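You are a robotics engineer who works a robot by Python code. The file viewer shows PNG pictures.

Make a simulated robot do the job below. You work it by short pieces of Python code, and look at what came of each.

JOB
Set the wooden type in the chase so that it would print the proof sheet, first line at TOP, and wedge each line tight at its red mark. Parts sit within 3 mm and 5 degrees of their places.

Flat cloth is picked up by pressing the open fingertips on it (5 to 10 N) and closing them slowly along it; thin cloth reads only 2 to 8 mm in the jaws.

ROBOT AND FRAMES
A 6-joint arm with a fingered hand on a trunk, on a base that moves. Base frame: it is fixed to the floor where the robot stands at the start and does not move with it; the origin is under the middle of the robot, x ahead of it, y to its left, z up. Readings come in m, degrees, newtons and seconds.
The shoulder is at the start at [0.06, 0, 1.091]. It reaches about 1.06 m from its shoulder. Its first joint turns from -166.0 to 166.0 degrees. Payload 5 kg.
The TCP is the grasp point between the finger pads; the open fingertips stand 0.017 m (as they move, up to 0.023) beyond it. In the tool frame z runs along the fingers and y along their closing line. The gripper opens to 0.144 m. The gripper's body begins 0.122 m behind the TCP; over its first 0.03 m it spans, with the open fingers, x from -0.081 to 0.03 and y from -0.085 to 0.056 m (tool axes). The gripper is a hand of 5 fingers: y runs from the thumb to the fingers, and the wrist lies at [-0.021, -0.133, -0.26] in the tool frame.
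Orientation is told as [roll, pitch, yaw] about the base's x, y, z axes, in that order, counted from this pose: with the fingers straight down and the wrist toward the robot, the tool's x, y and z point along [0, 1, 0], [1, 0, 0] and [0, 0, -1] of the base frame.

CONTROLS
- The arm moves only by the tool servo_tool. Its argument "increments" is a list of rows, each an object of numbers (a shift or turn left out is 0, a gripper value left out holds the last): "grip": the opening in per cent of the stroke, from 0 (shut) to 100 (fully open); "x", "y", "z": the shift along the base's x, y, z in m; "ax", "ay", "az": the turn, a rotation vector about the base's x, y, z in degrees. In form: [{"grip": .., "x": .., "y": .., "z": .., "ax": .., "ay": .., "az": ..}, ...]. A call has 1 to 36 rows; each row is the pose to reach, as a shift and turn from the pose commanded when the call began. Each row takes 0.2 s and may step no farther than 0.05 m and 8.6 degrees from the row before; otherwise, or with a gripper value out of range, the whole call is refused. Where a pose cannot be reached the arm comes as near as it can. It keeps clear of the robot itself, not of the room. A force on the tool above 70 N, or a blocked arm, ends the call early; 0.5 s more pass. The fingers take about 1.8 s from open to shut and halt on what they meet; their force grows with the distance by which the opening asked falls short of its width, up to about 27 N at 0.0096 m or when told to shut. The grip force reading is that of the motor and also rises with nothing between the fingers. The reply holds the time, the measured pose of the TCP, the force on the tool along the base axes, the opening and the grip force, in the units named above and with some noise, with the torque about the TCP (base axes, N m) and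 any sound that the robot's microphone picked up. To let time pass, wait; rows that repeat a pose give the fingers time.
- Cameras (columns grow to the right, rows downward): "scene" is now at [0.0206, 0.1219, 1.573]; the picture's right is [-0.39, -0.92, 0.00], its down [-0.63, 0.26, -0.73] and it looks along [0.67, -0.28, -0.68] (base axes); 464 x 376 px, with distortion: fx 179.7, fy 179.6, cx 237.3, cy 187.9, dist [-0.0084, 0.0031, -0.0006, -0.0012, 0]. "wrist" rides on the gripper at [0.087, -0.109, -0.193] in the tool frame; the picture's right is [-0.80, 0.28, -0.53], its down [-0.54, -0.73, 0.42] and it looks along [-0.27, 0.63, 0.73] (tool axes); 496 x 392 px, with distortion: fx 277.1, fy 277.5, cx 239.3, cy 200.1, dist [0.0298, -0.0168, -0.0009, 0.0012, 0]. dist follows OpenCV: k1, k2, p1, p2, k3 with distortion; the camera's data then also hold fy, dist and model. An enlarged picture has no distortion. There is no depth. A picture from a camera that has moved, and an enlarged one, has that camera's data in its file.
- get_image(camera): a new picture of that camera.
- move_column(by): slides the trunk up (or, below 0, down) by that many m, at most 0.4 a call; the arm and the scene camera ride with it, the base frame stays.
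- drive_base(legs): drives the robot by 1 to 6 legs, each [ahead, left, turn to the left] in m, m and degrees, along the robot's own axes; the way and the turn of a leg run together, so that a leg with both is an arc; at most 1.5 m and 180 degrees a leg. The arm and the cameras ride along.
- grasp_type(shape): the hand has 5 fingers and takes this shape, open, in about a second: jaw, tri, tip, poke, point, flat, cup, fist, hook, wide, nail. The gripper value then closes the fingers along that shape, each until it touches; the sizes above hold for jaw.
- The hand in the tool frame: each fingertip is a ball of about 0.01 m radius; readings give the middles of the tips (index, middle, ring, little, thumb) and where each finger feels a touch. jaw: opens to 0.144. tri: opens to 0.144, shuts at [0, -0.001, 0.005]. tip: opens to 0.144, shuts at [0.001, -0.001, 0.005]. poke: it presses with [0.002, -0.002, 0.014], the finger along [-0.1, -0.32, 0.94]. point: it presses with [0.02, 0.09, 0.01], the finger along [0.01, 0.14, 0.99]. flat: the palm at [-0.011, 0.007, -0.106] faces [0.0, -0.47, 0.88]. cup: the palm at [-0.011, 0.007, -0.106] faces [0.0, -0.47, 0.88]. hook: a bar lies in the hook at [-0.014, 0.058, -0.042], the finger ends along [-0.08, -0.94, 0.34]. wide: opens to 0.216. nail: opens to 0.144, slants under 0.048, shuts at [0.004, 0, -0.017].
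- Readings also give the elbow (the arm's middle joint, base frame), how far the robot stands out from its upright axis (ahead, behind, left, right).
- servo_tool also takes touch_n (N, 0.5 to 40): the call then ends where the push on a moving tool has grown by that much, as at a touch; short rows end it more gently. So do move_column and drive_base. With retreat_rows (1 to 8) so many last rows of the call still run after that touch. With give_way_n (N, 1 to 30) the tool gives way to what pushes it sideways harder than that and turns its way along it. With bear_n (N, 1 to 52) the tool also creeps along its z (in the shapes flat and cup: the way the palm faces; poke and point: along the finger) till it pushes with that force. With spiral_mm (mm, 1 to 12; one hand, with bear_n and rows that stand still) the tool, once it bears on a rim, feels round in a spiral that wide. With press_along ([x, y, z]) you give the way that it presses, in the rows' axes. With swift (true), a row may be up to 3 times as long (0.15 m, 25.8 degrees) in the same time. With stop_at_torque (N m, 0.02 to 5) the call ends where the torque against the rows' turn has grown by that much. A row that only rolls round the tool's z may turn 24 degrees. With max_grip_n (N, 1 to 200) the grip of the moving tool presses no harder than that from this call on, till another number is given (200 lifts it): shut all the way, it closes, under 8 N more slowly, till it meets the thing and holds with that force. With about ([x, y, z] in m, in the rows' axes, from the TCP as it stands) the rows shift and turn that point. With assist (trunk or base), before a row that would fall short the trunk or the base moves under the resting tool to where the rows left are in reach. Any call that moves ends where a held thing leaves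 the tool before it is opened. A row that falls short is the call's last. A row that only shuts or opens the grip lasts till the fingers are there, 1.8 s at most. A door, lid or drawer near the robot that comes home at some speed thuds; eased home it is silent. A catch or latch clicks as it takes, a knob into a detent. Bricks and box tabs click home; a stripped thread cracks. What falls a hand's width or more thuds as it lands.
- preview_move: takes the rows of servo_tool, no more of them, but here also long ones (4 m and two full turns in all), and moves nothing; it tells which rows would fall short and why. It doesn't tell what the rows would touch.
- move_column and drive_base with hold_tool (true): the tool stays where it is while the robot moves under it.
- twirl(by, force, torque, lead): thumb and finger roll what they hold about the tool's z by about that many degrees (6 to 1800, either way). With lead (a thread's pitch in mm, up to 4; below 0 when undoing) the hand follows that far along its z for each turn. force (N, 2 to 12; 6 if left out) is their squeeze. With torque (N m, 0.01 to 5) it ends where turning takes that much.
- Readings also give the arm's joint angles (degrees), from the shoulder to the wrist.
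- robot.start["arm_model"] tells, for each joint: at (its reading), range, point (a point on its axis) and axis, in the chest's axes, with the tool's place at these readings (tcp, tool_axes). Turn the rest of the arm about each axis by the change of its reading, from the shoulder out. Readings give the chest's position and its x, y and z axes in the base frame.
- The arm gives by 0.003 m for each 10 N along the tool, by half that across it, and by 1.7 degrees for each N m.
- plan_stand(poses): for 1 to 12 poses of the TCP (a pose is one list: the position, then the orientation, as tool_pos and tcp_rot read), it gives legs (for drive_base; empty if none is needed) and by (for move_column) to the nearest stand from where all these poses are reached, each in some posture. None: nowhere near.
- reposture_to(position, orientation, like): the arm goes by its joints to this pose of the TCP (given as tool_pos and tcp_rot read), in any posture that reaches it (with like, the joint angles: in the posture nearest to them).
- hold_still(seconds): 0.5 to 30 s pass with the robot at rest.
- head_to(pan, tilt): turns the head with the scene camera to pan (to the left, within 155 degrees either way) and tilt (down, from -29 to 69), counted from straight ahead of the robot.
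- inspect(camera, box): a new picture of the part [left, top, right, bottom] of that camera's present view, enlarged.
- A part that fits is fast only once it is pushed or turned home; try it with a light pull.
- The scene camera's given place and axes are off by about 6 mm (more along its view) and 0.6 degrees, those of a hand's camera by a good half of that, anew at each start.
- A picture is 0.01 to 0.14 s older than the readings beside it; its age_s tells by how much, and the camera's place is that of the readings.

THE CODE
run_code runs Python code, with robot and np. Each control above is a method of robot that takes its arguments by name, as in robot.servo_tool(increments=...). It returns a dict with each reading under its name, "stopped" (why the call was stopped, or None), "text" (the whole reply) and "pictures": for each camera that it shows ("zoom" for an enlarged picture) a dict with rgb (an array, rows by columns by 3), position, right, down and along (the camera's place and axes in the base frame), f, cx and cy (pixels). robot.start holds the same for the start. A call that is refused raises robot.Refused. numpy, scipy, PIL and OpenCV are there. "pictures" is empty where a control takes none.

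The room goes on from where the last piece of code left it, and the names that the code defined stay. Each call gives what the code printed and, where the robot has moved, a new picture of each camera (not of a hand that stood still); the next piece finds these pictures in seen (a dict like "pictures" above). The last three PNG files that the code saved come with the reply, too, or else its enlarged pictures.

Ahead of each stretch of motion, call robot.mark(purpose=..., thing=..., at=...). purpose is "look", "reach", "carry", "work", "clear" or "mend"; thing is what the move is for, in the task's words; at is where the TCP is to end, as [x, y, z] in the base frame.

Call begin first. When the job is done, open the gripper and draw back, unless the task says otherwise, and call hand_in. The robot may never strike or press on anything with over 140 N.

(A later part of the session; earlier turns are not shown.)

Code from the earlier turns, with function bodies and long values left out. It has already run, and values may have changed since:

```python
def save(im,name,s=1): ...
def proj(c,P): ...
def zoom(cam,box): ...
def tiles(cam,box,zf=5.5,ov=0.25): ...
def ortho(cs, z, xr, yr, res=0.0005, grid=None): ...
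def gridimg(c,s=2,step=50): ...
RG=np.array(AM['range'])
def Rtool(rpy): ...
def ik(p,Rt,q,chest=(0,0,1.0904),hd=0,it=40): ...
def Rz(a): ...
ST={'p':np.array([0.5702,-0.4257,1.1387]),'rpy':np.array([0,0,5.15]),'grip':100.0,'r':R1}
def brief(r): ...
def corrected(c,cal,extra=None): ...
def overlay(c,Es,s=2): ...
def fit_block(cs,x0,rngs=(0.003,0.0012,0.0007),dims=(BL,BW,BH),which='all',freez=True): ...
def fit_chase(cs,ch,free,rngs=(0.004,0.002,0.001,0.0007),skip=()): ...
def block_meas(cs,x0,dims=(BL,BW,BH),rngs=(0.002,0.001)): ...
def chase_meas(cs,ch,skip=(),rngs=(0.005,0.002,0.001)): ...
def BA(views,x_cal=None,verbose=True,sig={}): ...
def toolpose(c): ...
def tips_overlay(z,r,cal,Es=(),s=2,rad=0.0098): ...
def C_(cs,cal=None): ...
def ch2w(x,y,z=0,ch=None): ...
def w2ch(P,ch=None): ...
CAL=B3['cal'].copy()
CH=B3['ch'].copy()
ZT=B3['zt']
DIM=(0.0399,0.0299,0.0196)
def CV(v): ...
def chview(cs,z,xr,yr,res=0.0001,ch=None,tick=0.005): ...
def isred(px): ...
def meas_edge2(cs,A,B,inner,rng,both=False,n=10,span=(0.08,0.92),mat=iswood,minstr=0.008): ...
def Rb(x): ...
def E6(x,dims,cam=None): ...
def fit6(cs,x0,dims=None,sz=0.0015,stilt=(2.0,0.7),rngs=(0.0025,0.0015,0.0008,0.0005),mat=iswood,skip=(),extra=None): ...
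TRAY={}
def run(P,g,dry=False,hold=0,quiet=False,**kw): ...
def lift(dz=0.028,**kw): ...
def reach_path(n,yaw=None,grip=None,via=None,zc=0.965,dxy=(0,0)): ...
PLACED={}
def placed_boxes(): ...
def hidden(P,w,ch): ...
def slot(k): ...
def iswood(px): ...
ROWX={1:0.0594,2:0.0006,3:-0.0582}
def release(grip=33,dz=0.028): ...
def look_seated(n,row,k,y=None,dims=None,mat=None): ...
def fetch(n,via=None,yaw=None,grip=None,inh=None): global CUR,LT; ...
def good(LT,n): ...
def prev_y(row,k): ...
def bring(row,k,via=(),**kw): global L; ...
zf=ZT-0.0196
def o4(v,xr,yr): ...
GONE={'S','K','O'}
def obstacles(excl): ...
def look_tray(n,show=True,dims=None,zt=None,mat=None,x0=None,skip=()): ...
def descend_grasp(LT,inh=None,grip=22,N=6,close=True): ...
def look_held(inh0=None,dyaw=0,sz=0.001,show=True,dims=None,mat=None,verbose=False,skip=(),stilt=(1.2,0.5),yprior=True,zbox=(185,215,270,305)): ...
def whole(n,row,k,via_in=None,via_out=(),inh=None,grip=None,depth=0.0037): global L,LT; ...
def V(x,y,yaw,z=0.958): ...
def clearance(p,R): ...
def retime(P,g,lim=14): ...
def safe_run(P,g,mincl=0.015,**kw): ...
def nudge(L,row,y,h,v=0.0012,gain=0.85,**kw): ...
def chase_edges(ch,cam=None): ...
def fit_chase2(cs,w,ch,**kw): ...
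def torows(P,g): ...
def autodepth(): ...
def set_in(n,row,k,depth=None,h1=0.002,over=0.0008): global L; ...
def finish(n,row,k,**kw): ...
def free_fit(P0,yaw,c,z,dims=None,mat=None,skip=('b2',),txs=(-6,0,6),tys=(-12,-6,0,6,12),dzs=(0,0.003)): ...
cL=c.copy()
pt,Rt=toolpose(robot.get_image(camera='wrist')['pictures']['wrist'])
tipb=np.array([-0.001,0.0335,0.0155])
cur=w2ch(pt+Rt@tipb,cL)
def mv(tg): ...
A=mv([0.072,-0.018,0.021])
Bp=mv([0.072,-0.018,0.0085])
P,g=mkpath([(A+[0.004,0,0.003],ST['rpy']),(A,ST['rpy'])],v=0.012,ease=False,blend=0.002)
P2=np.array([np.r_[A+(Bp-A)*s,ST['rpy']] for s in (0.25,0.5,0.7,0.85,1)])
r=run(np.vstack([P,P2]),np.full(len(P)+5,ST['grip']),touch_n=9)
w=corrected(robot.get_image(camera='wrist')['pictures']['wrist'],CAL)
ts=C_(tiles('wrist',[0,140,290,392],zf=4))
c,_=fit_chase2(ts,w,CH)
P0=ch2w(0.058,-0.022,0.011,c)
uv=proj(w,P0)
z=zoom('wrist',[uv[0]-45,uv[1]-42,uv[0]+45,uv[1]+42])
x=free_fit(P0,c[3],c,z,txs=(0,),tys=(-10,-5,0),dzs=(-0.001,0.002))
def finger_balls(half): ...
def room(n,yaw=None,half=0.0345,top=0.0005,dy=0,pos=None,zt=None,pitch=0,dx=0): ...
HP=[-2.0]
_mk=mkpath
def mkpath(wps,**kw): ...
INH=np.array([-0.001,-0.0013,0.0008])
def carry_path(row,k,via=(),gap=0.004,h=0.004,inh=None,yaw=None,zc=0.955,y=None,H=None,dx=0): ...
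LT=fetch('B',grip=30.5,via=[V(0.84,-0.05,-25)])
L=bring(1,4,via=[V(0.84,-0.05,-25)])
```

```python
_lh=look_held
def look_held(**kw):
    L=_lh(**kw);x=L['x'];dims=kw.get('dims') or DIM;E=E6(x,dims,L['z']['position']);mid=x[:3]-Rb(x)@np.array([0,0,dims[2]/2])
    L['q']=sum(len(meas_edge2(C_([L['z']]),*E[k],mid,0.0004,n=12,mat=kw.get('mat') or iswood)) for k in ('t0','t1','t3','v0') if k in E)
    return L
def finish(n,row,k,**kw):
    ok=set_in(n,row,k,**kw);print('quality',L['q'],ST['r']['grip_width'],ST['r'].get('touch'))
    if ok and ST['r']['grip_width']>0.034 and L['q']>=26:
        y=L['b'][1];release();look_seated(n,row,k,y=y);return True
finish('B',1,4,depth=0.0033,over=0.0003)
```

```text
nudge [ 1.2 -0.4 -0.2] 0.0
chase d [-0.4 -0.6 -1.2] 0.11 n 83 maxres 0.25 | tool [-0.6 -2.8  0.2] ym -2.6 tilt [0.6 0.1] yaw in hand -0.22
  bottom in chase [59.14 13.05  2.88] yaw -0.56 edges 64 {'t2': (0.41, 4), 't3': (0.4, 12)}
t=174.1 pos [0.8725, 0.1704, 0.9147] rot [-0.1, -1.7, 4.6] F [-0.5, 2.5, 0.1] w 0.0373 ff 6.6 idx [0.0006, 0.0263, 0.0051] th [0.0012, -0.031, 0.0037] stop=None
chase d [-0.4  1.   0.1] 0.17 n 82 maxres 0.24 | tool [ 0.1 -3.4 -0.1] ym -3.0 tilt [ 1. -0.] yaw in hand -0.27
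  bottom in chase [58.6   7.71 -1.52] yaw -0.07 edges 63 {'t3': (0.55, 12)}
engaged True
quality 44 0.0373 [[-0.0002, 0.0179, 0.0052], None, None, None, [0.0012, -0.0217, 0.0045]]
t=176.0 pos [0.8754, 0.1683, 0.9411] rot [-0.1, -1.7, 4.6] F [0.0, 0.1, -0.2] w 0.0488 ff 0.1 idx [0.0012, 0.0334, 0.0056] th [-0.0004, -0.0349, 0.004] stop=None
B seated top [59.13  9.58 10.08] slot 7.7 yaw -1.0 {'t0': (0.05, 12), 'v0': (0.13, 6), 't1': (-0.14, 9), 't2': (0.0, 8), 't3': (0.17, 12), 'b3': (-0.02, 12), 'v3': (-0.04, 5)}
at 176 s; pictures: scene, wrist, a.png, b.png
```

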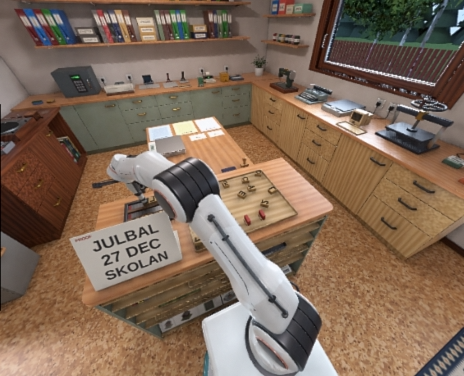

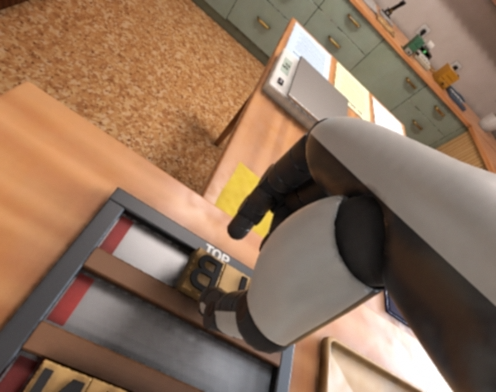

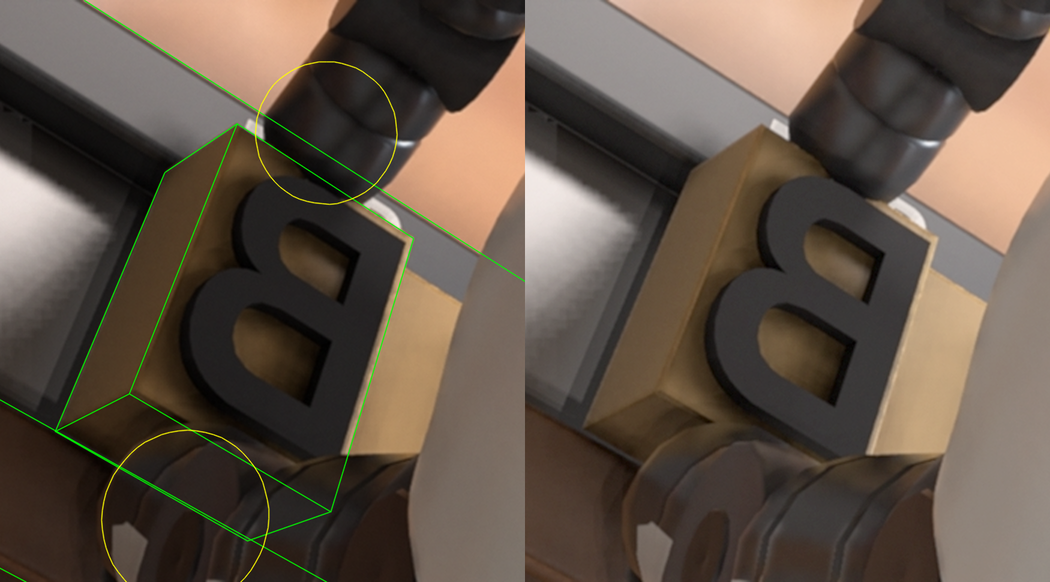

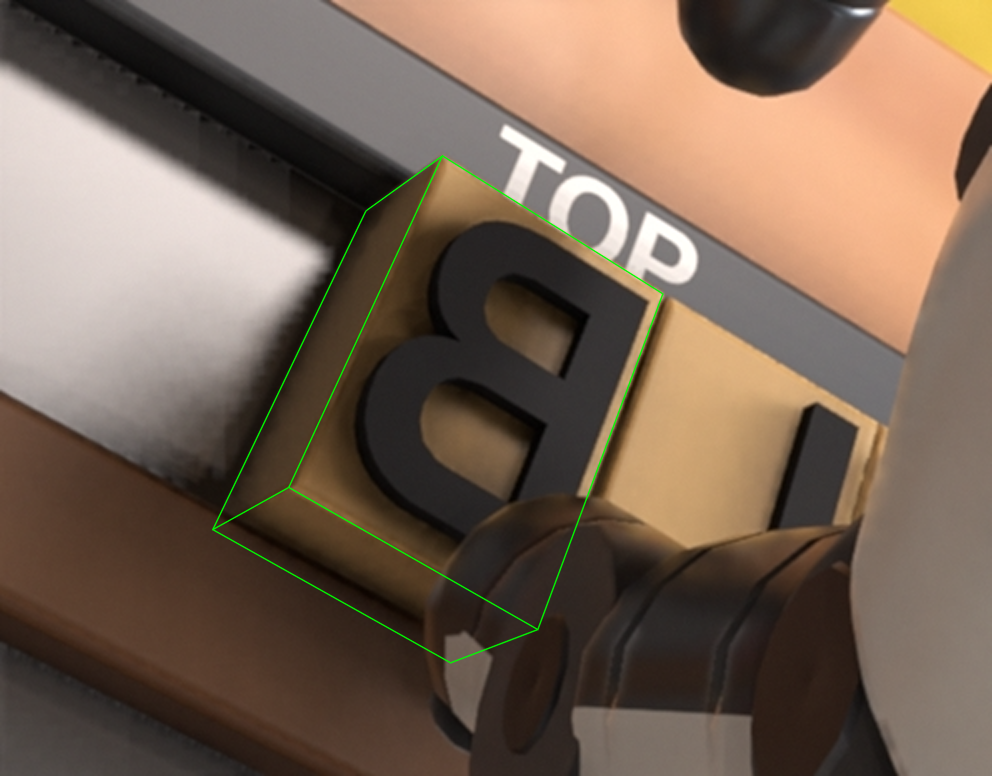

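```python
LT=fetch('A2',via=[V(0.84,-0.03,-25)]);assert good(LT,'A2')
descend_grasp(LT,N=7);GONE.add('A2')
L=bring(1,5,via=[V(0.84,-0.03,-25)])
finish('A2',1,5,depth=0.0035,over=0.0)
```

```text
rows 17 clear 0.093 ik 0.0000 maxstep 6 end [  8.  32.   0.  89. -66.  78.  88.]
t=180.7 pos [0.7948, -0.3715, 0.9323] rot [0.1, -2.0, -91.8] F [0.5, -0.6, 0.1] w 0.0489 ff 0.1 idx [0.0012, 0.0334, 0.0056] th [-0.0004, -0.0349, 0.004] stop=None
A2 d(mm) [1.8 1.4 0.1] in tool [ 0.1 -0.9 24.3] dyaw -0.27 camTCP-cmd [ 1.7  1.3 -1.3] {'t0': (0.13, 12), 'v0': (0.25, 6), 't1': (-0.02, 9), 't2': (-0.1, 6), 'b2': (-0.03, 8), 't3': (-0.18, 12), 'b3': (0.05, 12), 'v3': (0.22, 6)}
down at [ 0.7942 -0.3733  0.91  ] F [0.2, -0.1, 1.2]
t=183.4 pos [0.7942, -0.3727, 0.9075] rot [0.1, -2.0, -91.8] F [0.4, -0.8, 0.0] w 0.0377 ff 7.4 idx [0.0, 0.0276, 0.0048] th [-0.0004, -0.0295, 0.0043] stop=None
touch [[-0.0007, 0.019, 0.0049], None, None, None, [0.0001, -0.021, 0.0039]]
rows 19 clear 0.088 ik 0.0000 maxstep 6 end [-30.  44.   0.  71. -44.  40.  43.]
t=187.9 pos [0.8699, 0.2057, 0.9205] rot [0.0, -1.8, 4.4] F [0.0, 0.9, -0.2] w 0.0377 ff 7.2 idx [0.0, 0.0276, 0.0048] th [-0.0004, -0.0295, 0.0043] stop=None
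chase d [-0.8 -0.7 -0.1] 0.30 n 61 maxres 0.49 | tool [ 0.4 -1.9  0.1] ym -1.6 tilt [0.5 0.1] yaw in hand -0.35
  bottom in chase [59.33 44.81  4.21] yaw -0.62 edges 63 {'t3': (0.32, 12)}
t=190.6 pos [0.8688, 0.2009, 0.9124] rot [0.0, -1.9, 4.5] F [0.8, 1.1, 0.7] w 0.0382 ff 7.4 idx [0.0, 0.0276, 0.0048] th [-0.0004, -0.0295, 0.0043] stop=None
chase d [-0.7  1.4  0.3] 0.19 n 63 maxres 0.4 | tool [ 0.4 -1.5 -0.3] ym -1.6 tilt [2.3 0.5] yaw in hand -0.71
  bottom in chase [58.56 39.29 -2.6 ] yaw -0.71 edges 66 {}
engaged True
quality 43 0.0382 [[-0.0005, 0.02, 0.0045], None, None, None, [-0.0001, -0.0197, 0.004]]
t=192.5 pos [0.8686, 0.2005, 0.9423] rot [0.0, -1.9, 4.5] F [-0.2, 0.9, -1.1] w 0.0483 ff 0.0 idx [-0.0008, 0.0345, 0.0069] th [0.0, -0.0349, 0.0039] stop=None
A2 seated top [59.41 38.73  9.99] slot 39.3 yaw 0.1 {'t0': (0.0, 12), 'v0': (0.05, 6), 't1': (-0.02, 9), 't2': (-0.16, 7), 't3': (0.34, 12), 'b3': (-0.02, 12), 'v3': (-0.11, 4)}
at 192 s; pictures: scene, wrist, c.png, a.png, b.png
```

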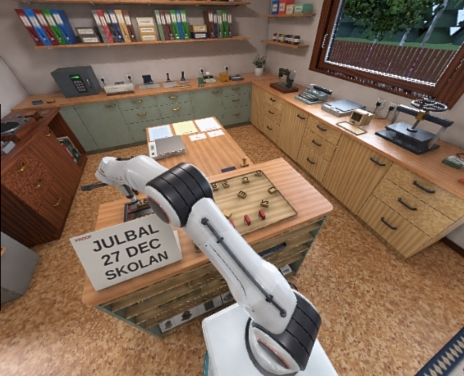

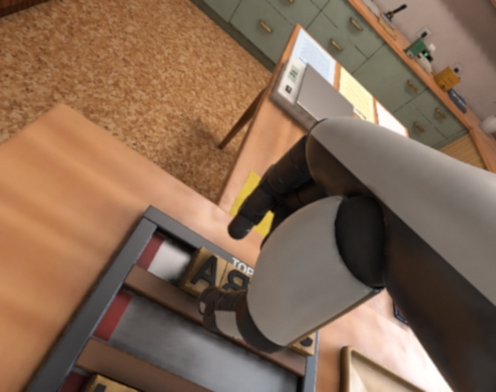

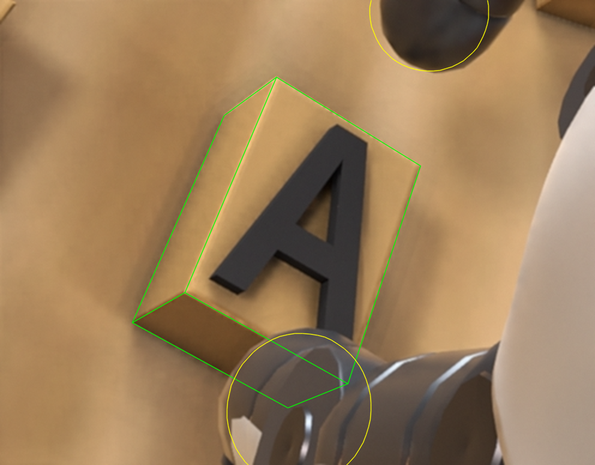

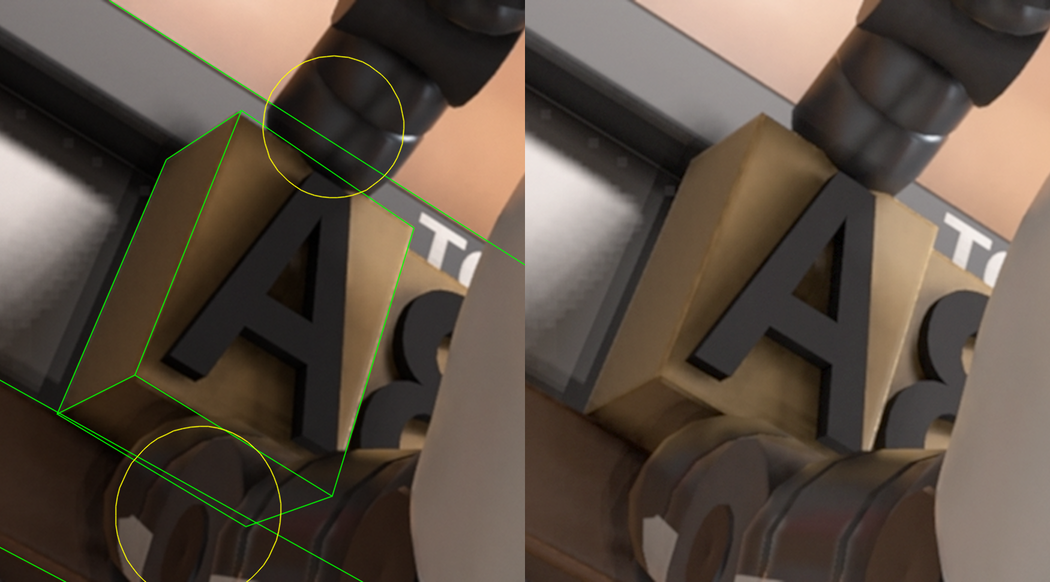

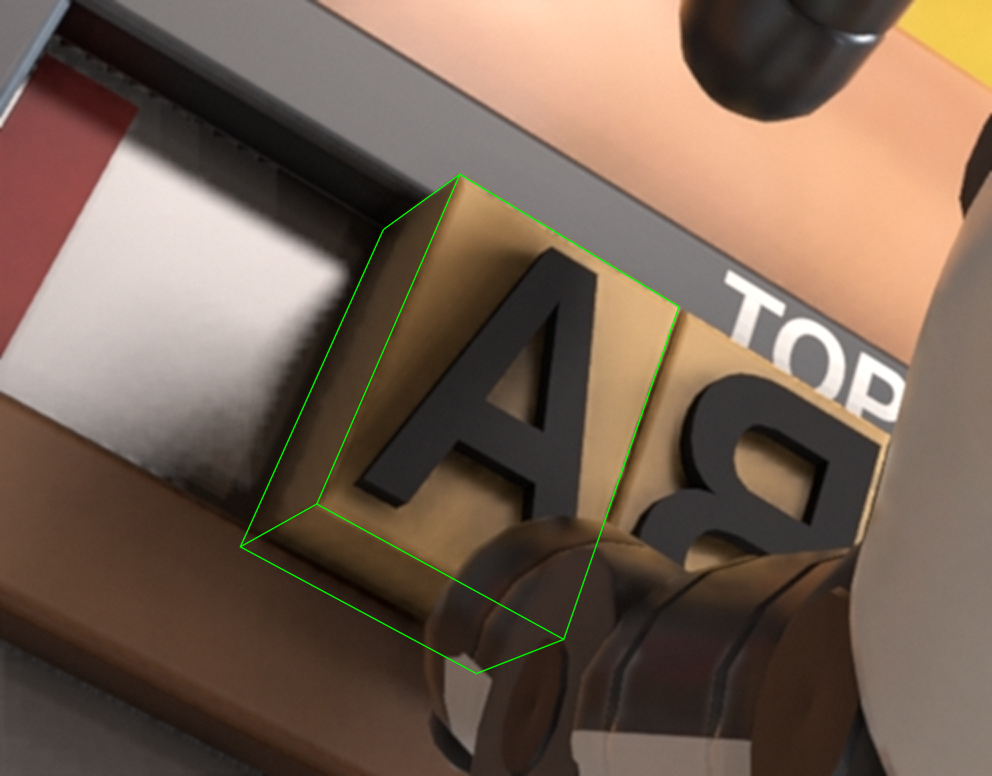

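```python
HP[0]=0.0
P,g=reach_path('L3',grip=30.5,via=[V(0.82,-0.12,45)]);P,g=retime(P,g);ok=run(P,g,dry=True)
K=np.vstack([P[::3],P[-1:],[[0.744,-0.4726,0.91,0,0,106.5]]]);print(robot.preview_move(increments=torows(K,np.full(len(K),ST['grip'])))['text'])
if ok:
    LT=fetch('L3',grip=30.5,via=[V(0.82,-0.12,45)])
    ts=C_(tiles('wrist',[130,220,270,390],zf=4))
    save(ortho(ts,zf+0.007,(0.70,0.79),(-0.54,-0.43),0.00012,0.01),'a.png')
```

```text
rows 22 clear 0.087 ikerr 0.0801 maxstep [ 5.  6.  0. 10. 11. 12. 14.] end [  38.   58.    0.   44.  -24.  133. -172.] min j6 25.0
would fall short: row 20, 21, 22 (row 20: joint 6 at its end (1 is at the shoulder); short by 0.032 m and 5.0 degrees; another posture of the arm reaches the last pose; with assist the robot looks for a place from which the rows are in reach)
would fall short: row 8, 9, 10 (row 8: joint 6 at its end (1 is at the shoulder); short by 0.046 m and 7.0 degrees; another posture of the arm reaches the last pose; with assist the robot looks for a place from which the rows are in reach)
fingertips at the last pose, as now bent (base frame): [[0.734, -0.44, 0.903], [0.758, -0.474, 0.977], [0.78, -0.472, 0.988], [0.796, -0.469, 0.998], [0.754, -0.506, 0.905]]
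at 192 s; pictures: scene, wrist
```

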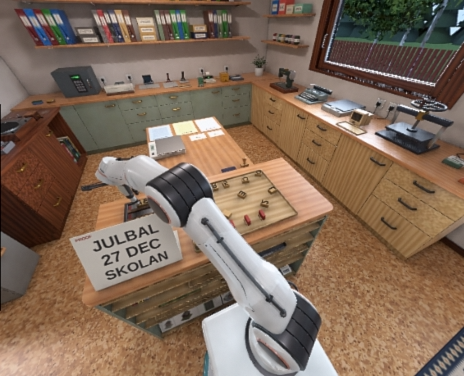

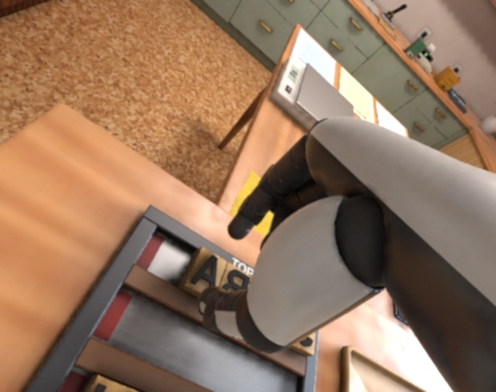

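```python
RG0=RG.copy();RG[6]=[-230,230]
rr=ST['r']
for dz in (0,0.08,-0.1):
  for roll in (-20,-12,0,12,20):
    q=np.array(rr['joint angles'],float);ch=np.array(rr['chest position'])+[0,0,dz]
    for s in np.linspace(0,1,25):
        p=np.array([0.869,0.2,0.95])*(1-s)+np.array([0.744,-0.4726,0.911])*s
        q,e=ik(p,Rtool([roll*s,0,4.4+101*s]),q,chest=ch,hd=5.2)
    print(dz,roll,q.round(0),round(e,4))
RG[:]=RG0
print(Rtool([12,0,0])@np.array([0,0,-0.26]))
```

```text
0 -20 [  43.   47.    0.   68.    1.  107. -193.] 0.0
0 -12 [  41.   51.    0.   61.   -7.  114. -188.] 0.0
0 0 [  38.   59.    0.   46.  -22.  130. -185.] 0.0
0 12 [  34.   72.    0.   22.  -56.  154. -201.] 0.1402
0 20 [  33.   74.    0.   21.  -41.  147. -180.] 0.0596
0.08 -20 [  43.   53.    0.   69.    5.   99. -194.] 0.0
0.08 -12 [  41.   57.    0.   62.   -3.  105. -187.] 0.0
0.08 0 [  38.   64.    0.   48.  -16.  119. -182.] 0.0
0.08 12 [  35.   82.    0.   16.  -46.  155. -194.] 0.0
0.08 20 [  33.   82.    0.   17.  -38.  146. -178.] 0.0518
-0.1 -20 [  43.   42.    0.   62.   -5.  120. -194.] 0.0
-0.1 -12 [  41.   47.    0.   54.  -15.  129. -191.] 0.0
-0.1 0 [  38.   57.    0.   35.  -38.  152. -196.] 0.0
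-0.1 12 [  12.   69.    0.    2. -164.  164. -230.] 0.6517
-0.1 20 [  32.   66.    0.   21.  -46.  147. -183.] 0.117
[ 0.     -0.0541  0.2543]
at 192 s; pictures: none, as the robot has not moved
```

```python
RG[6]=[-230,230]
def qend(p1,rpy1,ch,q=None):
    q=np.array(rr['joint angles'],float);r0=np.array([0,0,4.4])
    for s in np.linspace(0,1,25):
        p=np.array([0.869,0.1,0.95])*(1-s)+np.array(p1)*s
        q,e=ik(p,Rtool(r0*(1-s)+np.array(rpy1)*s),q,chest=ch,hd=5.2)
    return q.round(0),round(e,4)
c0=np.array(rr['chest position'])
for d in [(0,0,0),(0,-0.05,0),(0,-0.1,0),(0,-0.14,0),(0,-0.1,0.06),(-0.02,-0.1,0)]:
    print(d,[qend([0.744,-0.4726,0.911],[0,pt_,yw],c0+d)[0][[3,5,6]] for pt_,yw in [(0,105.3),(5,105.3),(10,105.3),(5,100),(0,95)]],'place',qend([0.865,0.23,0.912],[0,3,4.4],c0+d))
RG[:]=RG0
```

```text
(0, 0, 0) [array([  46.,  129., -185.]), array([  53.,  119., -179.]), array([  59.,  110., -174.]), array([  55.,  115., -173.]), array([  53.,  119., -172.])] place (array([-30.,  50.,   0.,  61., -38.,  49.,  33.]), np.float64(0.0))
(0, -0.05, 0) [array([  57.,  120., -178.]), array([  62.,  112., -174.]), array([  67.,  104., -169.]), array([  65.,  108., -168.]), array([  63.,  111., -167.])] place (array([-34.,  57.,   0.,  49., -40.,  56.,  32.]), np.float64(0.0))
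(0, -0.1, 0) [array([  65.,  113., -173.]), array([  69.,  106., -169.]), array([  74.,   99., -164.]), array([  72.,  103., -163.]), array([  71.,  105., -163.])] place (array([-37.,  68.,   0.,  29., -42.,  68.,  27.]), np.float64(0.0))
(0, -0.14, 0) [array([  70.,  109., -169.]), array([  74.,  102., -165.]), array([  78.,   96., -160.]), array([  76.,   99., -160.]), array([  76.,  100., -160.])] place (array([-39.,  73.,   0.,  19., -43.,  73.,  26.]), np.float64(0.0212))
(0, -0.1, 0.06) [array([  67.,  106., -172.]), array([  71.,   99., -168.]), array([  75.,   92., -163.]), array([  73.,   95., -163.]), array([  72.,   98., -163.])] place (array([-37.,  70.,   0.,  33., -42.,  60.,  33.]), np.float64(0.0))
(-0.02, -0.1, 0) [array([  59.,  116., -173.]), array([  64.,  109., -168.]), array([  68.,  102., -164.]), array([  66.,  105., -163.]), array([  65.,  107., -162.])] place (array([-36.,  83.,   0.,   2., -44.,  81.,  16.]), np.float64(0.0079))
at 192 s; pictures: none, as the robot has not moved
```

```python
robot.mark(purpose='reach',thing='type L',at=[0.744,-0.473,0.91])
def after_drive(r):
    global rr
    ST['r']=r;pt,Rt=toolpose(robot.get_image(camera='wrist')['pictures']['wrist'])
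    ST['p']=0.5*(np.array(r['tool_pos'])+pt);ST['rpy'][2]=r['tcp_rot'][2];print(brief(r),r['robot x, y, heading'])
r=robot.drive_base(legs=[[0.0,-0.10,0]]);after_drive(r)
HP[0]=3.0
P,g=reach_path('L3',yaw=103,grip=30.5,via=[V(0.82,-0.2,45)]);P,g=retime(P,g);ok=run(P,g,dry=True)
K=np.vstack([P[::3],P[-1:],[[0.744,-0.4726,0.91,0,3,104]]]);print(robot.preview_move(increments=torows(K,np.full(len(K),ST['grip'])))['text'])
w=corrected(robot.get_image(camera='wrist')['pictures']['wrist'],CAL);ts=C_(tiles('wrist',[0,130,300,392],zf=3.5));c,rc=fit_chase2(ts,w,CH,rngs=(0.006,0.003,0.0015,0.0008));print((c-CH)[:4],rc)
save(chview(ts,0.010,(0.0,0.10),(-0.12,0.12),res=0.0002,ch=c,tick=0.02),'a.png')
```

```text
t=193.7 pos [0.8794, 0.1016, 0.9416] rot [-0.1, -1.8, 4.5] F [0.2, 0.4, 0.0] w 0.0483 ff 0.1 idx [-0.0008, 0.0345, 0.0069] th [0.0, -0.0349, 0.0039] stop=None [0.1304, -0.3109, 5.2]
rows 20 clear 0.102 ikerr 0.0000 maxstep [ 5.  4.  0.  6. 10.  8. 14.] end [  30.   42.    0.   71.   -9.  109. -169.] min j6 27.0
every row is in reach
every row is in reach
fingertips at the last pose, as now bent (base frame): [[0.737, -0.441, 0.902], [0.757, -0.472, 0.977], [0.78, -0.471, 0.989], [0.797, -0.468, 0.999], [0.753, -0.508, 0.908]]
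[-0.0015 -0.001  -0.0003  0.0595] {'r0a': (-0.06, 17), 'r0b': (0.01, 16), 'r1a': (0.02, 16), 'oT': (0.03, 15), 'oL': (0.12, 4), 'm0R': (0.05, 4), 'm0L': (-0.2, 4), 'm0T': (-0.08, 4), 'm1T': (-0.13, 1), 'oR': (-0.8, 3)}
at 194 s; pictures: scene, wrist, a.png
```

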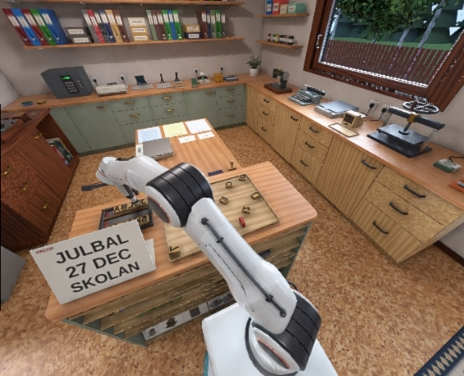

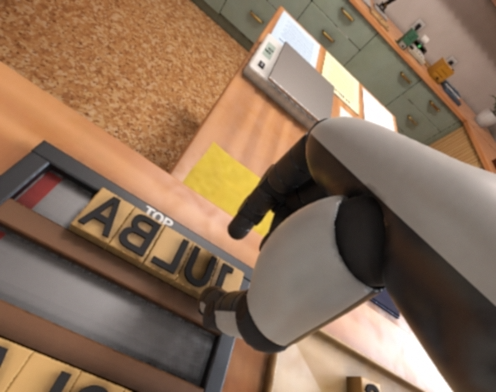

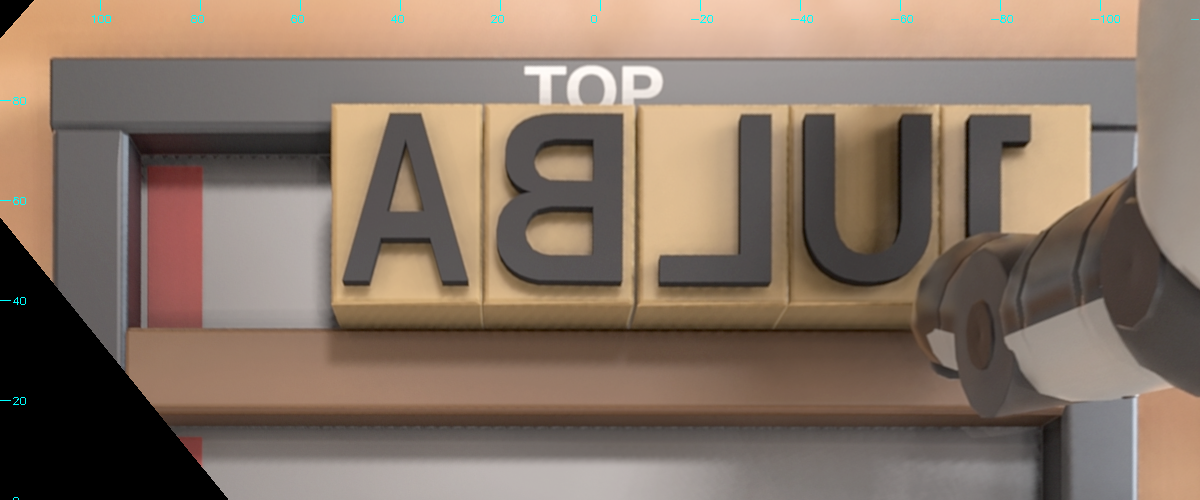

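```python
LT=fetch('L3',yaw=103,grip=30.5,via=[V(0.82,-0.2,45)])
ts=C_(tiles('wrist',[110,200,270,390],zf=4))
save(ortho(ts,zf+0.007+LT['x'][2]-ZT,(0.69,0.80),(-0.54,-0.43),0.00012,0.01),'a.png');print(LT['x'])
```

```text
rows 20 clear 0.102 ik 0.0000 maxstep 14 end [  30.   42.    0.   71.   -9.  109. -169.]
t=198.9 pos [0.7444, -0.4738, 0.9361] rot [0.3, 2.9, 103.2] F [0.3, 0.2, -0.2] w 0.0424 ff 0.0 idx [0.0002, 0.0332, 0.006] th [0.0009, -0.0341, 0.005] stop=None
L3 d(mm) [ 1.4 -0.5 -0. ] in tool [-1.1  0.3 27.1] dyaw 1.94 camTCP-cmd [0.2 0.3 1.4] {'t0': (0.04, 12), 'v0': (-0.01, 6), 't1': (0.01, 10), 't2': (-0.06, 7), 'b2': (0.17, 7), 'v2': (-0.23, 3), 't3': (0.29, 12), 'b3': (0.0, 12), 'v3': (0.07, 6)}
[  0.7453  -0.4731   0.9083 104.9061   0.008   -0.0033]
at 199 s; pictures: scene, wrist, c.png, a.png
```

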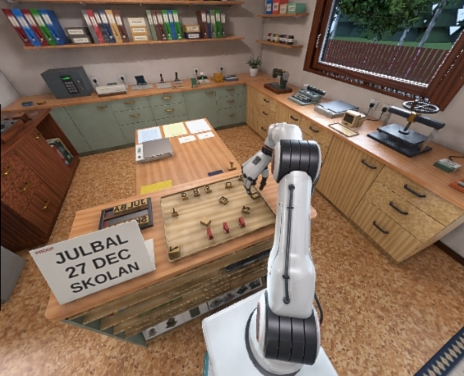

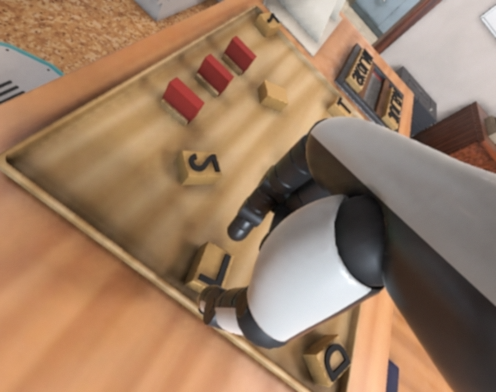

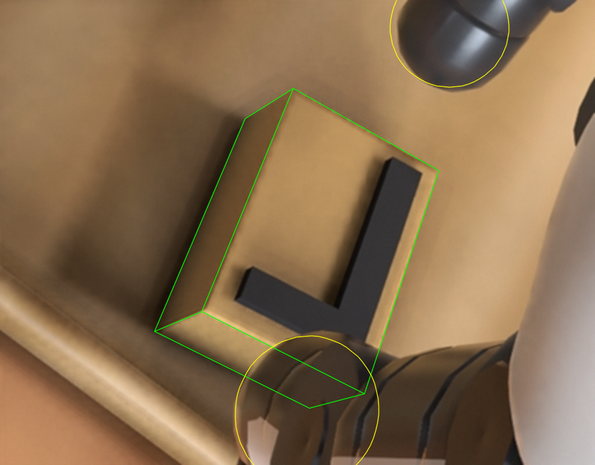

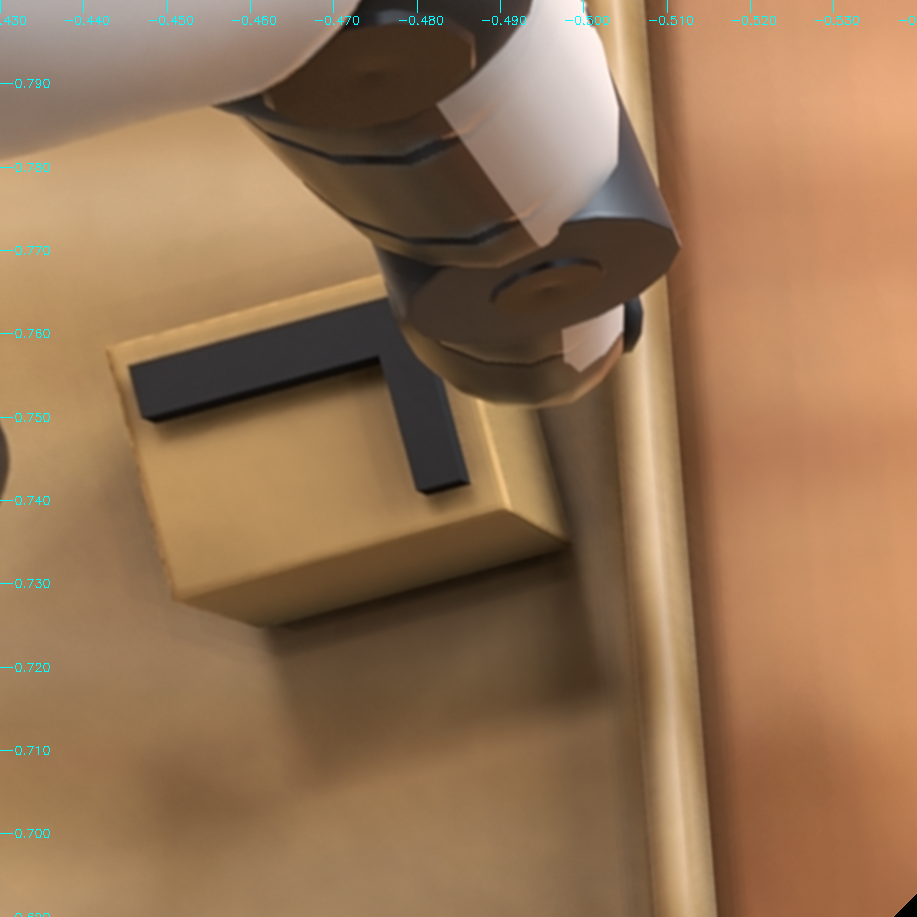

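```python
inh=np.array([-0.001,-0.0013,0.0002])
d=LT['x'][:3]-(LT['pt']+LT['Rt']@inh);T=ST['p']+d;T[2]=0.5*T[2]+0.5*(ZT+inh[2]+0.0002);yw=103.8
P,g=mkpath([(T+[0,0,0.012],yw),(T+[0,0,0.005],yw)],v=0.011,blend=0.003,ease=False)
P2=np.array([np.r_[T+[0,0,h],0,3,yw] for h in (0.003,0.0015,0)])
r=run(np.vstack([P,P2]),np.full(len(P)+3,ST['grip']),touch_n=3.5);print(T,ST['p'],r.get('touch'))
LT2=look_tray('L3')
```

```text
t=200.8 pos [0.7438, -0.4742, 0.9086] rot [0.2, 3.2, 104.1] F [-0.4, 0.7, 0.5] w 0.0424 ff 0.1 idx [0.0002, 0.0332, 0.006] th [0.0009, -0.0341, 0.005] stop=None
[ 0.7439 -0.4724  0.9079] [ 0.7439 -0.4724  0.9079] None
L3 d(mm) [ 0.1 -1.   0.3] in tool [-1.5 -0.6 -0.1] dyaw 1.03 camTCP-cmd [-1.4 -1.   0.6] {'t0': (0.07, 12), 'v0': (0.15, 6), 't1': (-0.03, 12), 't2': (-0.06, 12), 'b2': (0.09, 9), 'v2': (-0.21, 2), 't3': (0.09, 12), 'b3': (-0.01, 12), 'v3': (-0.12, 6)}
at 201 s; pictures: scene, wrist, c.png
```

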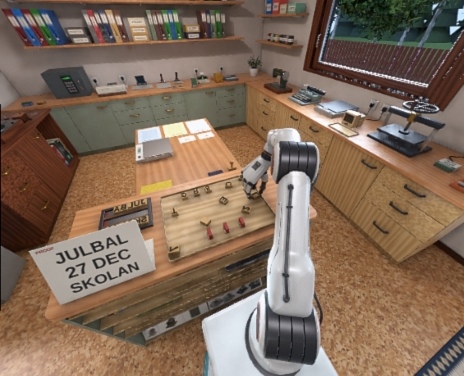

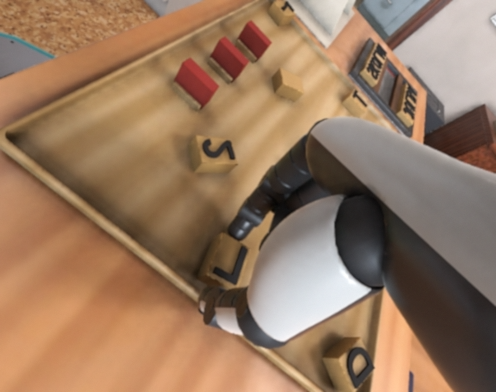

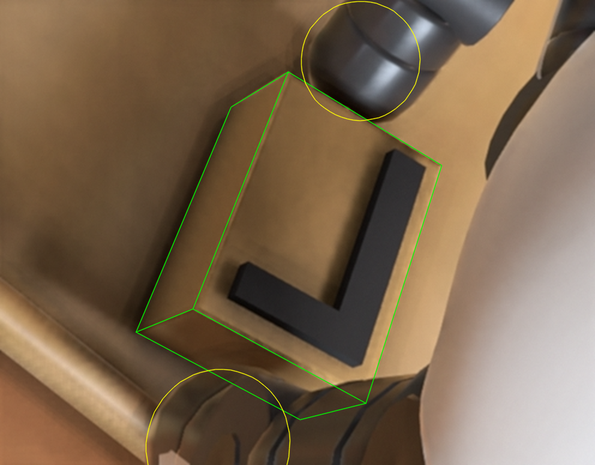

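```python
P,g=mkpath([(ST['p'],ST['rpy'])],grip=22);r=run(P,g,hold=1,max_grip_n=7);print(r.get('touch'));GONE.add('L3')
L=bring(1,6,via=[V(0.80,-0.22,45)],inh=np.array([-0.0015,-0.0013,0.0]))
```

```text
t=201.8 pos [0.7438, -0.4739, 0.9076] rot [0.0, 3.2, 104.0] F [1.1, -2.5, 0.0] w 0.0394 ff 6.6 idx [0.0011, 0.0266, 0.0047] th [0.0004, -0.0313, 0.0042] stop=None
[[0.0, 0.0185, 0.0053], None, None, None, [-0.0026, -0.0271, 0.0092]]
rows 24 clear 0.099 ik 0.0000 maxstep 14 end [-37.  68.   0.  27. -43.  70.  27.]
t=207.9 pos [0.8677, 0.2341, 0.9211] rot [-0.1, 3.1, 4.5] F [-0.8, -0.1, -0.7] w 0.0361 ff 3.2 idx [0.0, 0.0277, 0.0063] th [-0.001, -0.03, 0.0038] stop=None
chase d [-1.2  0.3  0.1] 0.04 n 50 maxres 0.41 | tool [-1.8 -2.   0.3] ym -1.8 tilt [0.7 0.2] yaw in hand 2.39
  bottom in chase [58.84 70.21  4.48] yaw 2.58 edges 63 {'t2': (0.34, 2)}
at 208 s; pictures: scene, wrist, a.png
```

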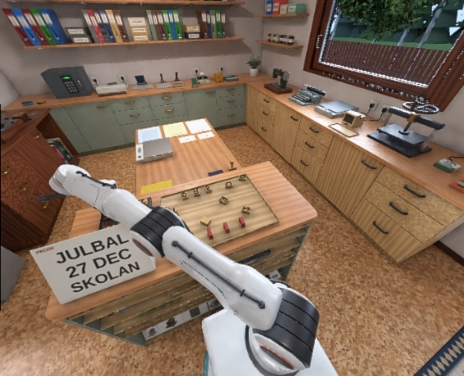

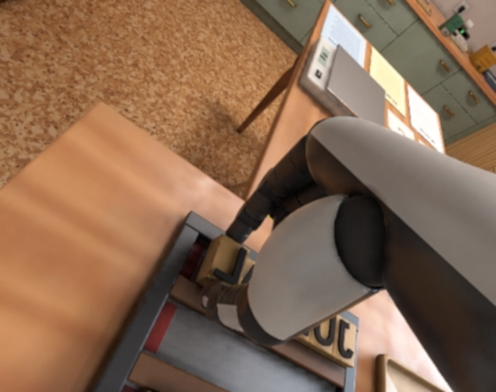

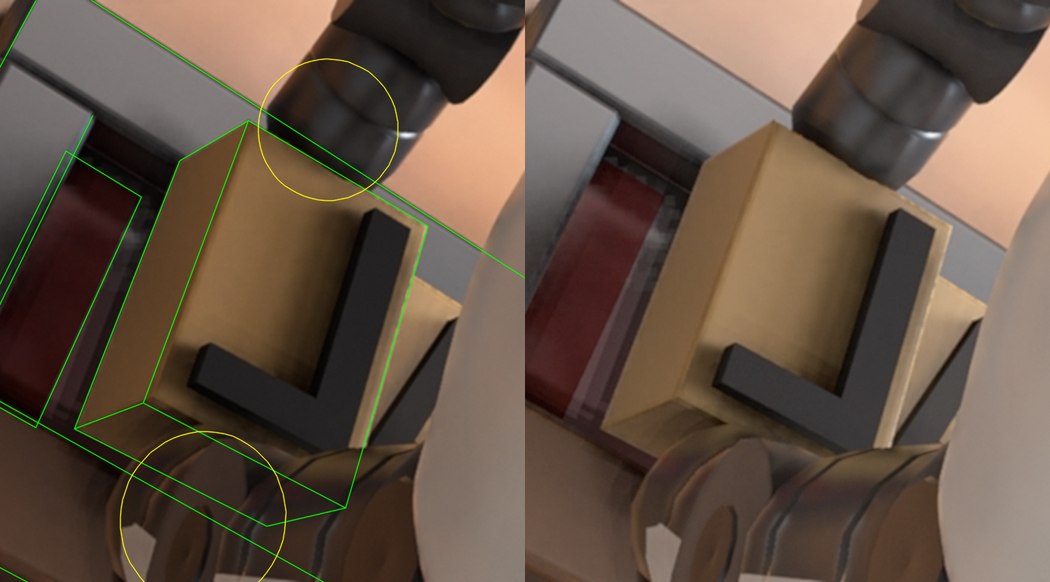

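```python
finish('L3',1,6,depth=0.0026,over=0.0)
```

```text
nudge [ 0.5  1.  -2.5] -2.1
chase d [-0.7 -1.5 -1. ] 0.04 n 38 maxres 0.51 | tool [-1.8 -1.8  0.5] ym -1.5 tilt [0.7 0.2] yaw in hand 2.40
  bottom in chase [60.   71.41  3.56] yaw 0.44 edges 65 {}
t=210.6 pos [0.8687, 0.2318, 0.9135] rot [-0.2, 2.9, 2.0] F [0.6, -0.3, 2.8] w 0.0359 ff 7.0 idx [0.0001, 0.0268, 0.0051] th [0.0001, -0.0298, 0.0044] stop=None
chase d [ 0.3  0.1 -0.4] 0.10 n 39 maxres 0.42 | tool [-1.8 -2.1  0.4] ym -2.1 tilt [1.2 0.2] yaw in hand 2.23
  bottom in chase [59.33 69.11 -2.65] yaw -0.23 edges 64 {'b2': (0.31, 3), 't3': (0.57, 11)}
engaged True
quality 41 0.0359 [[0.0015, 0.0235, 0.0098], None, None, None, [0.0003, -0.0211, 0.004]]
t=212.5 pos [0.8677, 0.232, 0.9411] rot [-0.1, 3.0, 2.1] F [-0.9, 1.0, -0.1] w 0.0481 ff 0.1 idx [-0.0002, 0.0341, 0.0065] th [0.0, -0.0352, 0.0033] stop=None
L3 seated top [58.88 68.81  9.97] slot 69.1 yaw -0.6 {'t0': (0.0, 12), 'v0': (0.12, 6), 't1': (-0.02, 10), 't2': (-0.15, 6), 't3': (0.46, 12), 'v3': (-0.07, 3)}
at 213 s; pictures: scene, wrist, a.png, b.png
```

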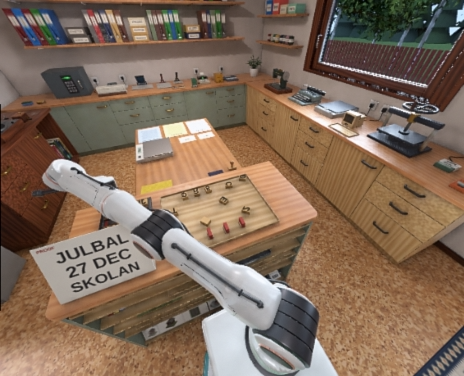

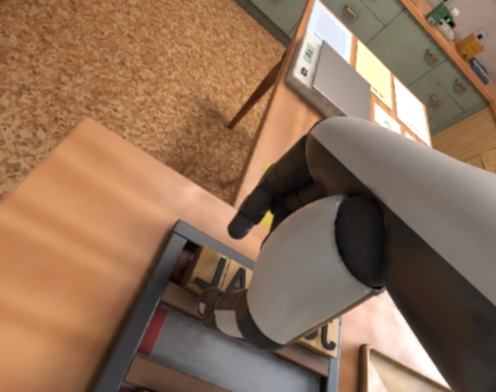

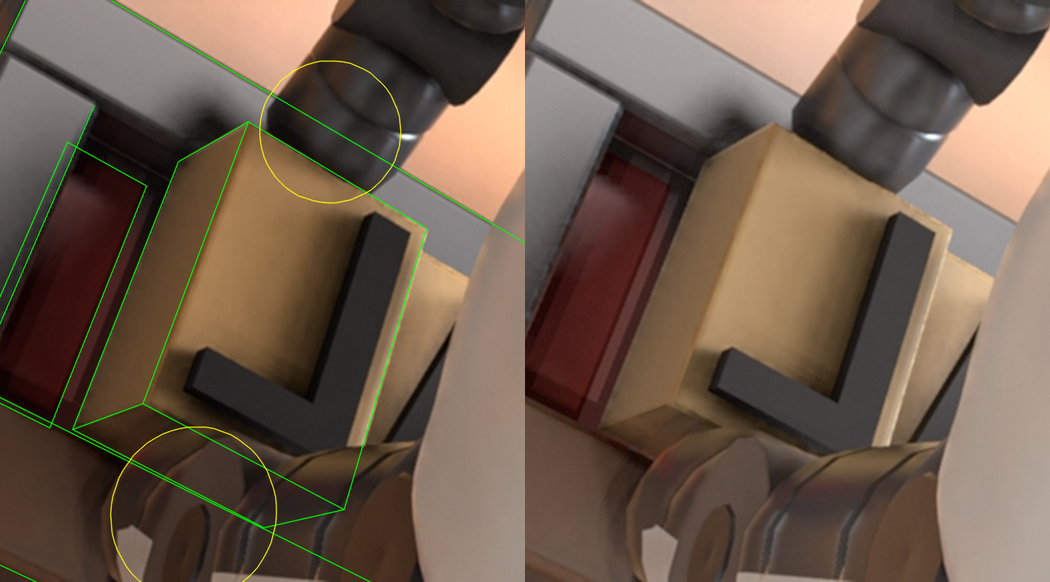

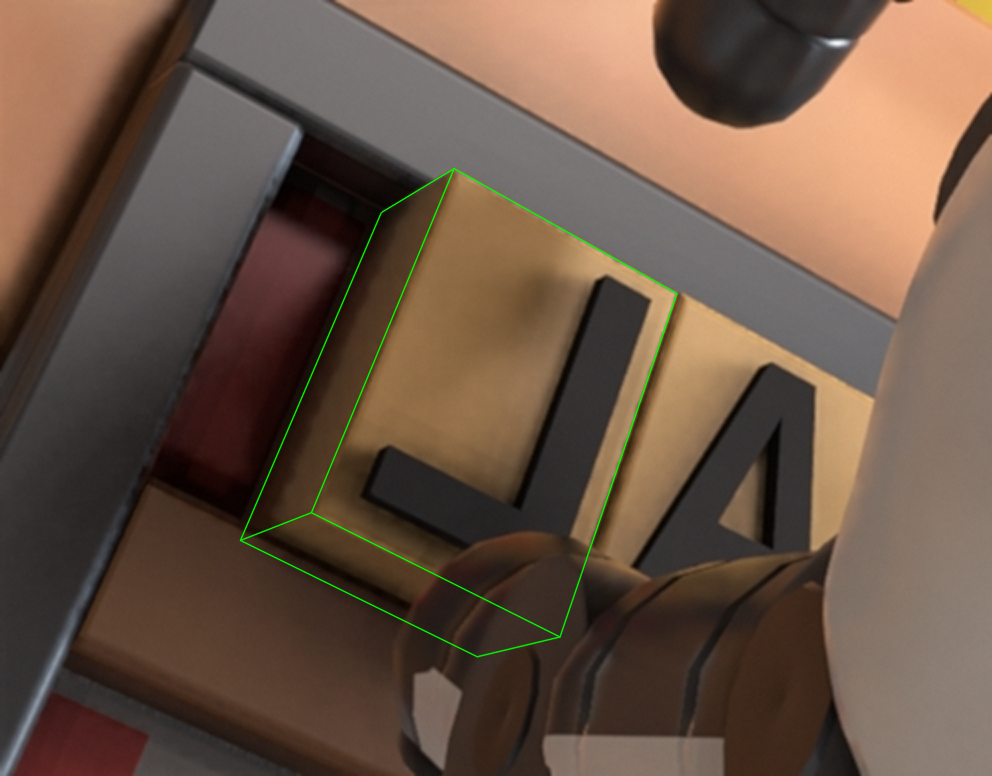

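```python
HP[0]=-1.0
print(room('2',yaw=-37.3,half=0.029,top=0.0003))
LT=fetch('2',yaw=-37.3,grip=25.5,via=[V(0.80,-0.08,-15)]);assert good(LT,'2')
inh=np.array([-0.001,-0.0015,0.0003])
descend_grasp(LT,inh=inh,grip=15,N=7);GONE.add('2')
assert 0.022<ST['r']['grip_width']<0.031 and ST['r']['finger_force']>3
P,g,T=carry_path(2,1,yaw=CH[3]+90,via=[V(0.78,-0.15,35)],gap=0.003,inh=inh)
robot.mark(purpose='carry',thing='type 2',at=(T-[0,0,0.008]).round(4).tolist())
safe_run(P,g)
HK=dict(stilt=(0.5,1.2),zbox=(180,215,270,305))
L=look_held(inh0=inh,verbose=True,**HK)
```

```text
{}
rows 19 clear 0.088 ik 0.0000 maxstep 14 end [  9.  -2.   0. 135. -64.  27.  75.]
t=216.8 pos [0.6691, -0.3965, 0.9348] rot [-0.1, -0.8, -37.1] F [0.7, -0.7, 0.1] w 0.0377 ff 0.1 idx [-0.0008, 0.0283, 0.0063] th [0.0, -0.0305, 0.0038] stop=None
2 d(mm) [-2.2  3.7 -0. ] in tool [ 2.4 -3.3 26.4] dyaw -0.03 camTCP-cmd [-1.4  0.   0.8] {'t0': (0.2, 9), 't1': (0.01, 6), 'b1': (-0.03, 10), 'v1': (0.23, 1), 't2': (-0.04, 12), 'b2': (0.16, 12), 'v2': (0.25, 6), 't3': (-0.01, 12), 'v3': (-0.04, 6)}
down at [ 0.6701 -0.3917  0.9083] F [0.4, -0.5, -0.3]
t=220.6 pos [0.6723, -0.3934, 0.9099] rot [-0.2, -0.9, -37.1] F [0.3, -0.4, -0.3] w 0.0279 ff 6.9 idx [0.0001, 0.0225, 0.0066] th [-0.0001, -0.0235, 0.0038] stop=None
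touch [[-0.0004, 0.0154, 0.0041], None, None, None, [-0.0004, -0.0153, 0.0044]]
rows 23 clear 0.127 ik 0.0000 maxstep 14 end [ -16.   52.    0.   57.   19.   77. -111.]
t=226.4 pos [0.8177, 0.0803, 0.9217] rot [-0.2, -0.9, 94.4] F [0.0, -0.7, 0.4] w 0.0279 ff 7.1 idx [0.0001, 0.0225, 0.0066] th [-0.0001, -0.0235, 0.0038] stop=None
chase d [ 0.5 -0.2  0.5] 0.08 n 66 maxres 0.23 | tool [-0.8 -1.4  0.4] ym -1.2 tilt [-0.1  0.3] yaw in hand -0.49
  bottom in chase [ -1.29 -78.57   6.4 ] yaw -0.52 edges 65 {'t0': (-0.06, 9), 't1': (-0.05, 5), 'b1': (0.01, 6), 't2': (0.14, 12), 'b2': (-0.05, 12), 'v2': (0.09, 6), 't3': (0.02, 9), 'v3': (-0.08, 6)}
{'r1a': (-0.13, 18), 'oL': (-0.03, 12), 'iB': (0.23, 20), 'iR': (0.13, 8), 'm1R': (-0.0, 4), 'm1L': (-0.07, 4)}
at 226 s; pictures: scene, wrist, c.png, a.png
```

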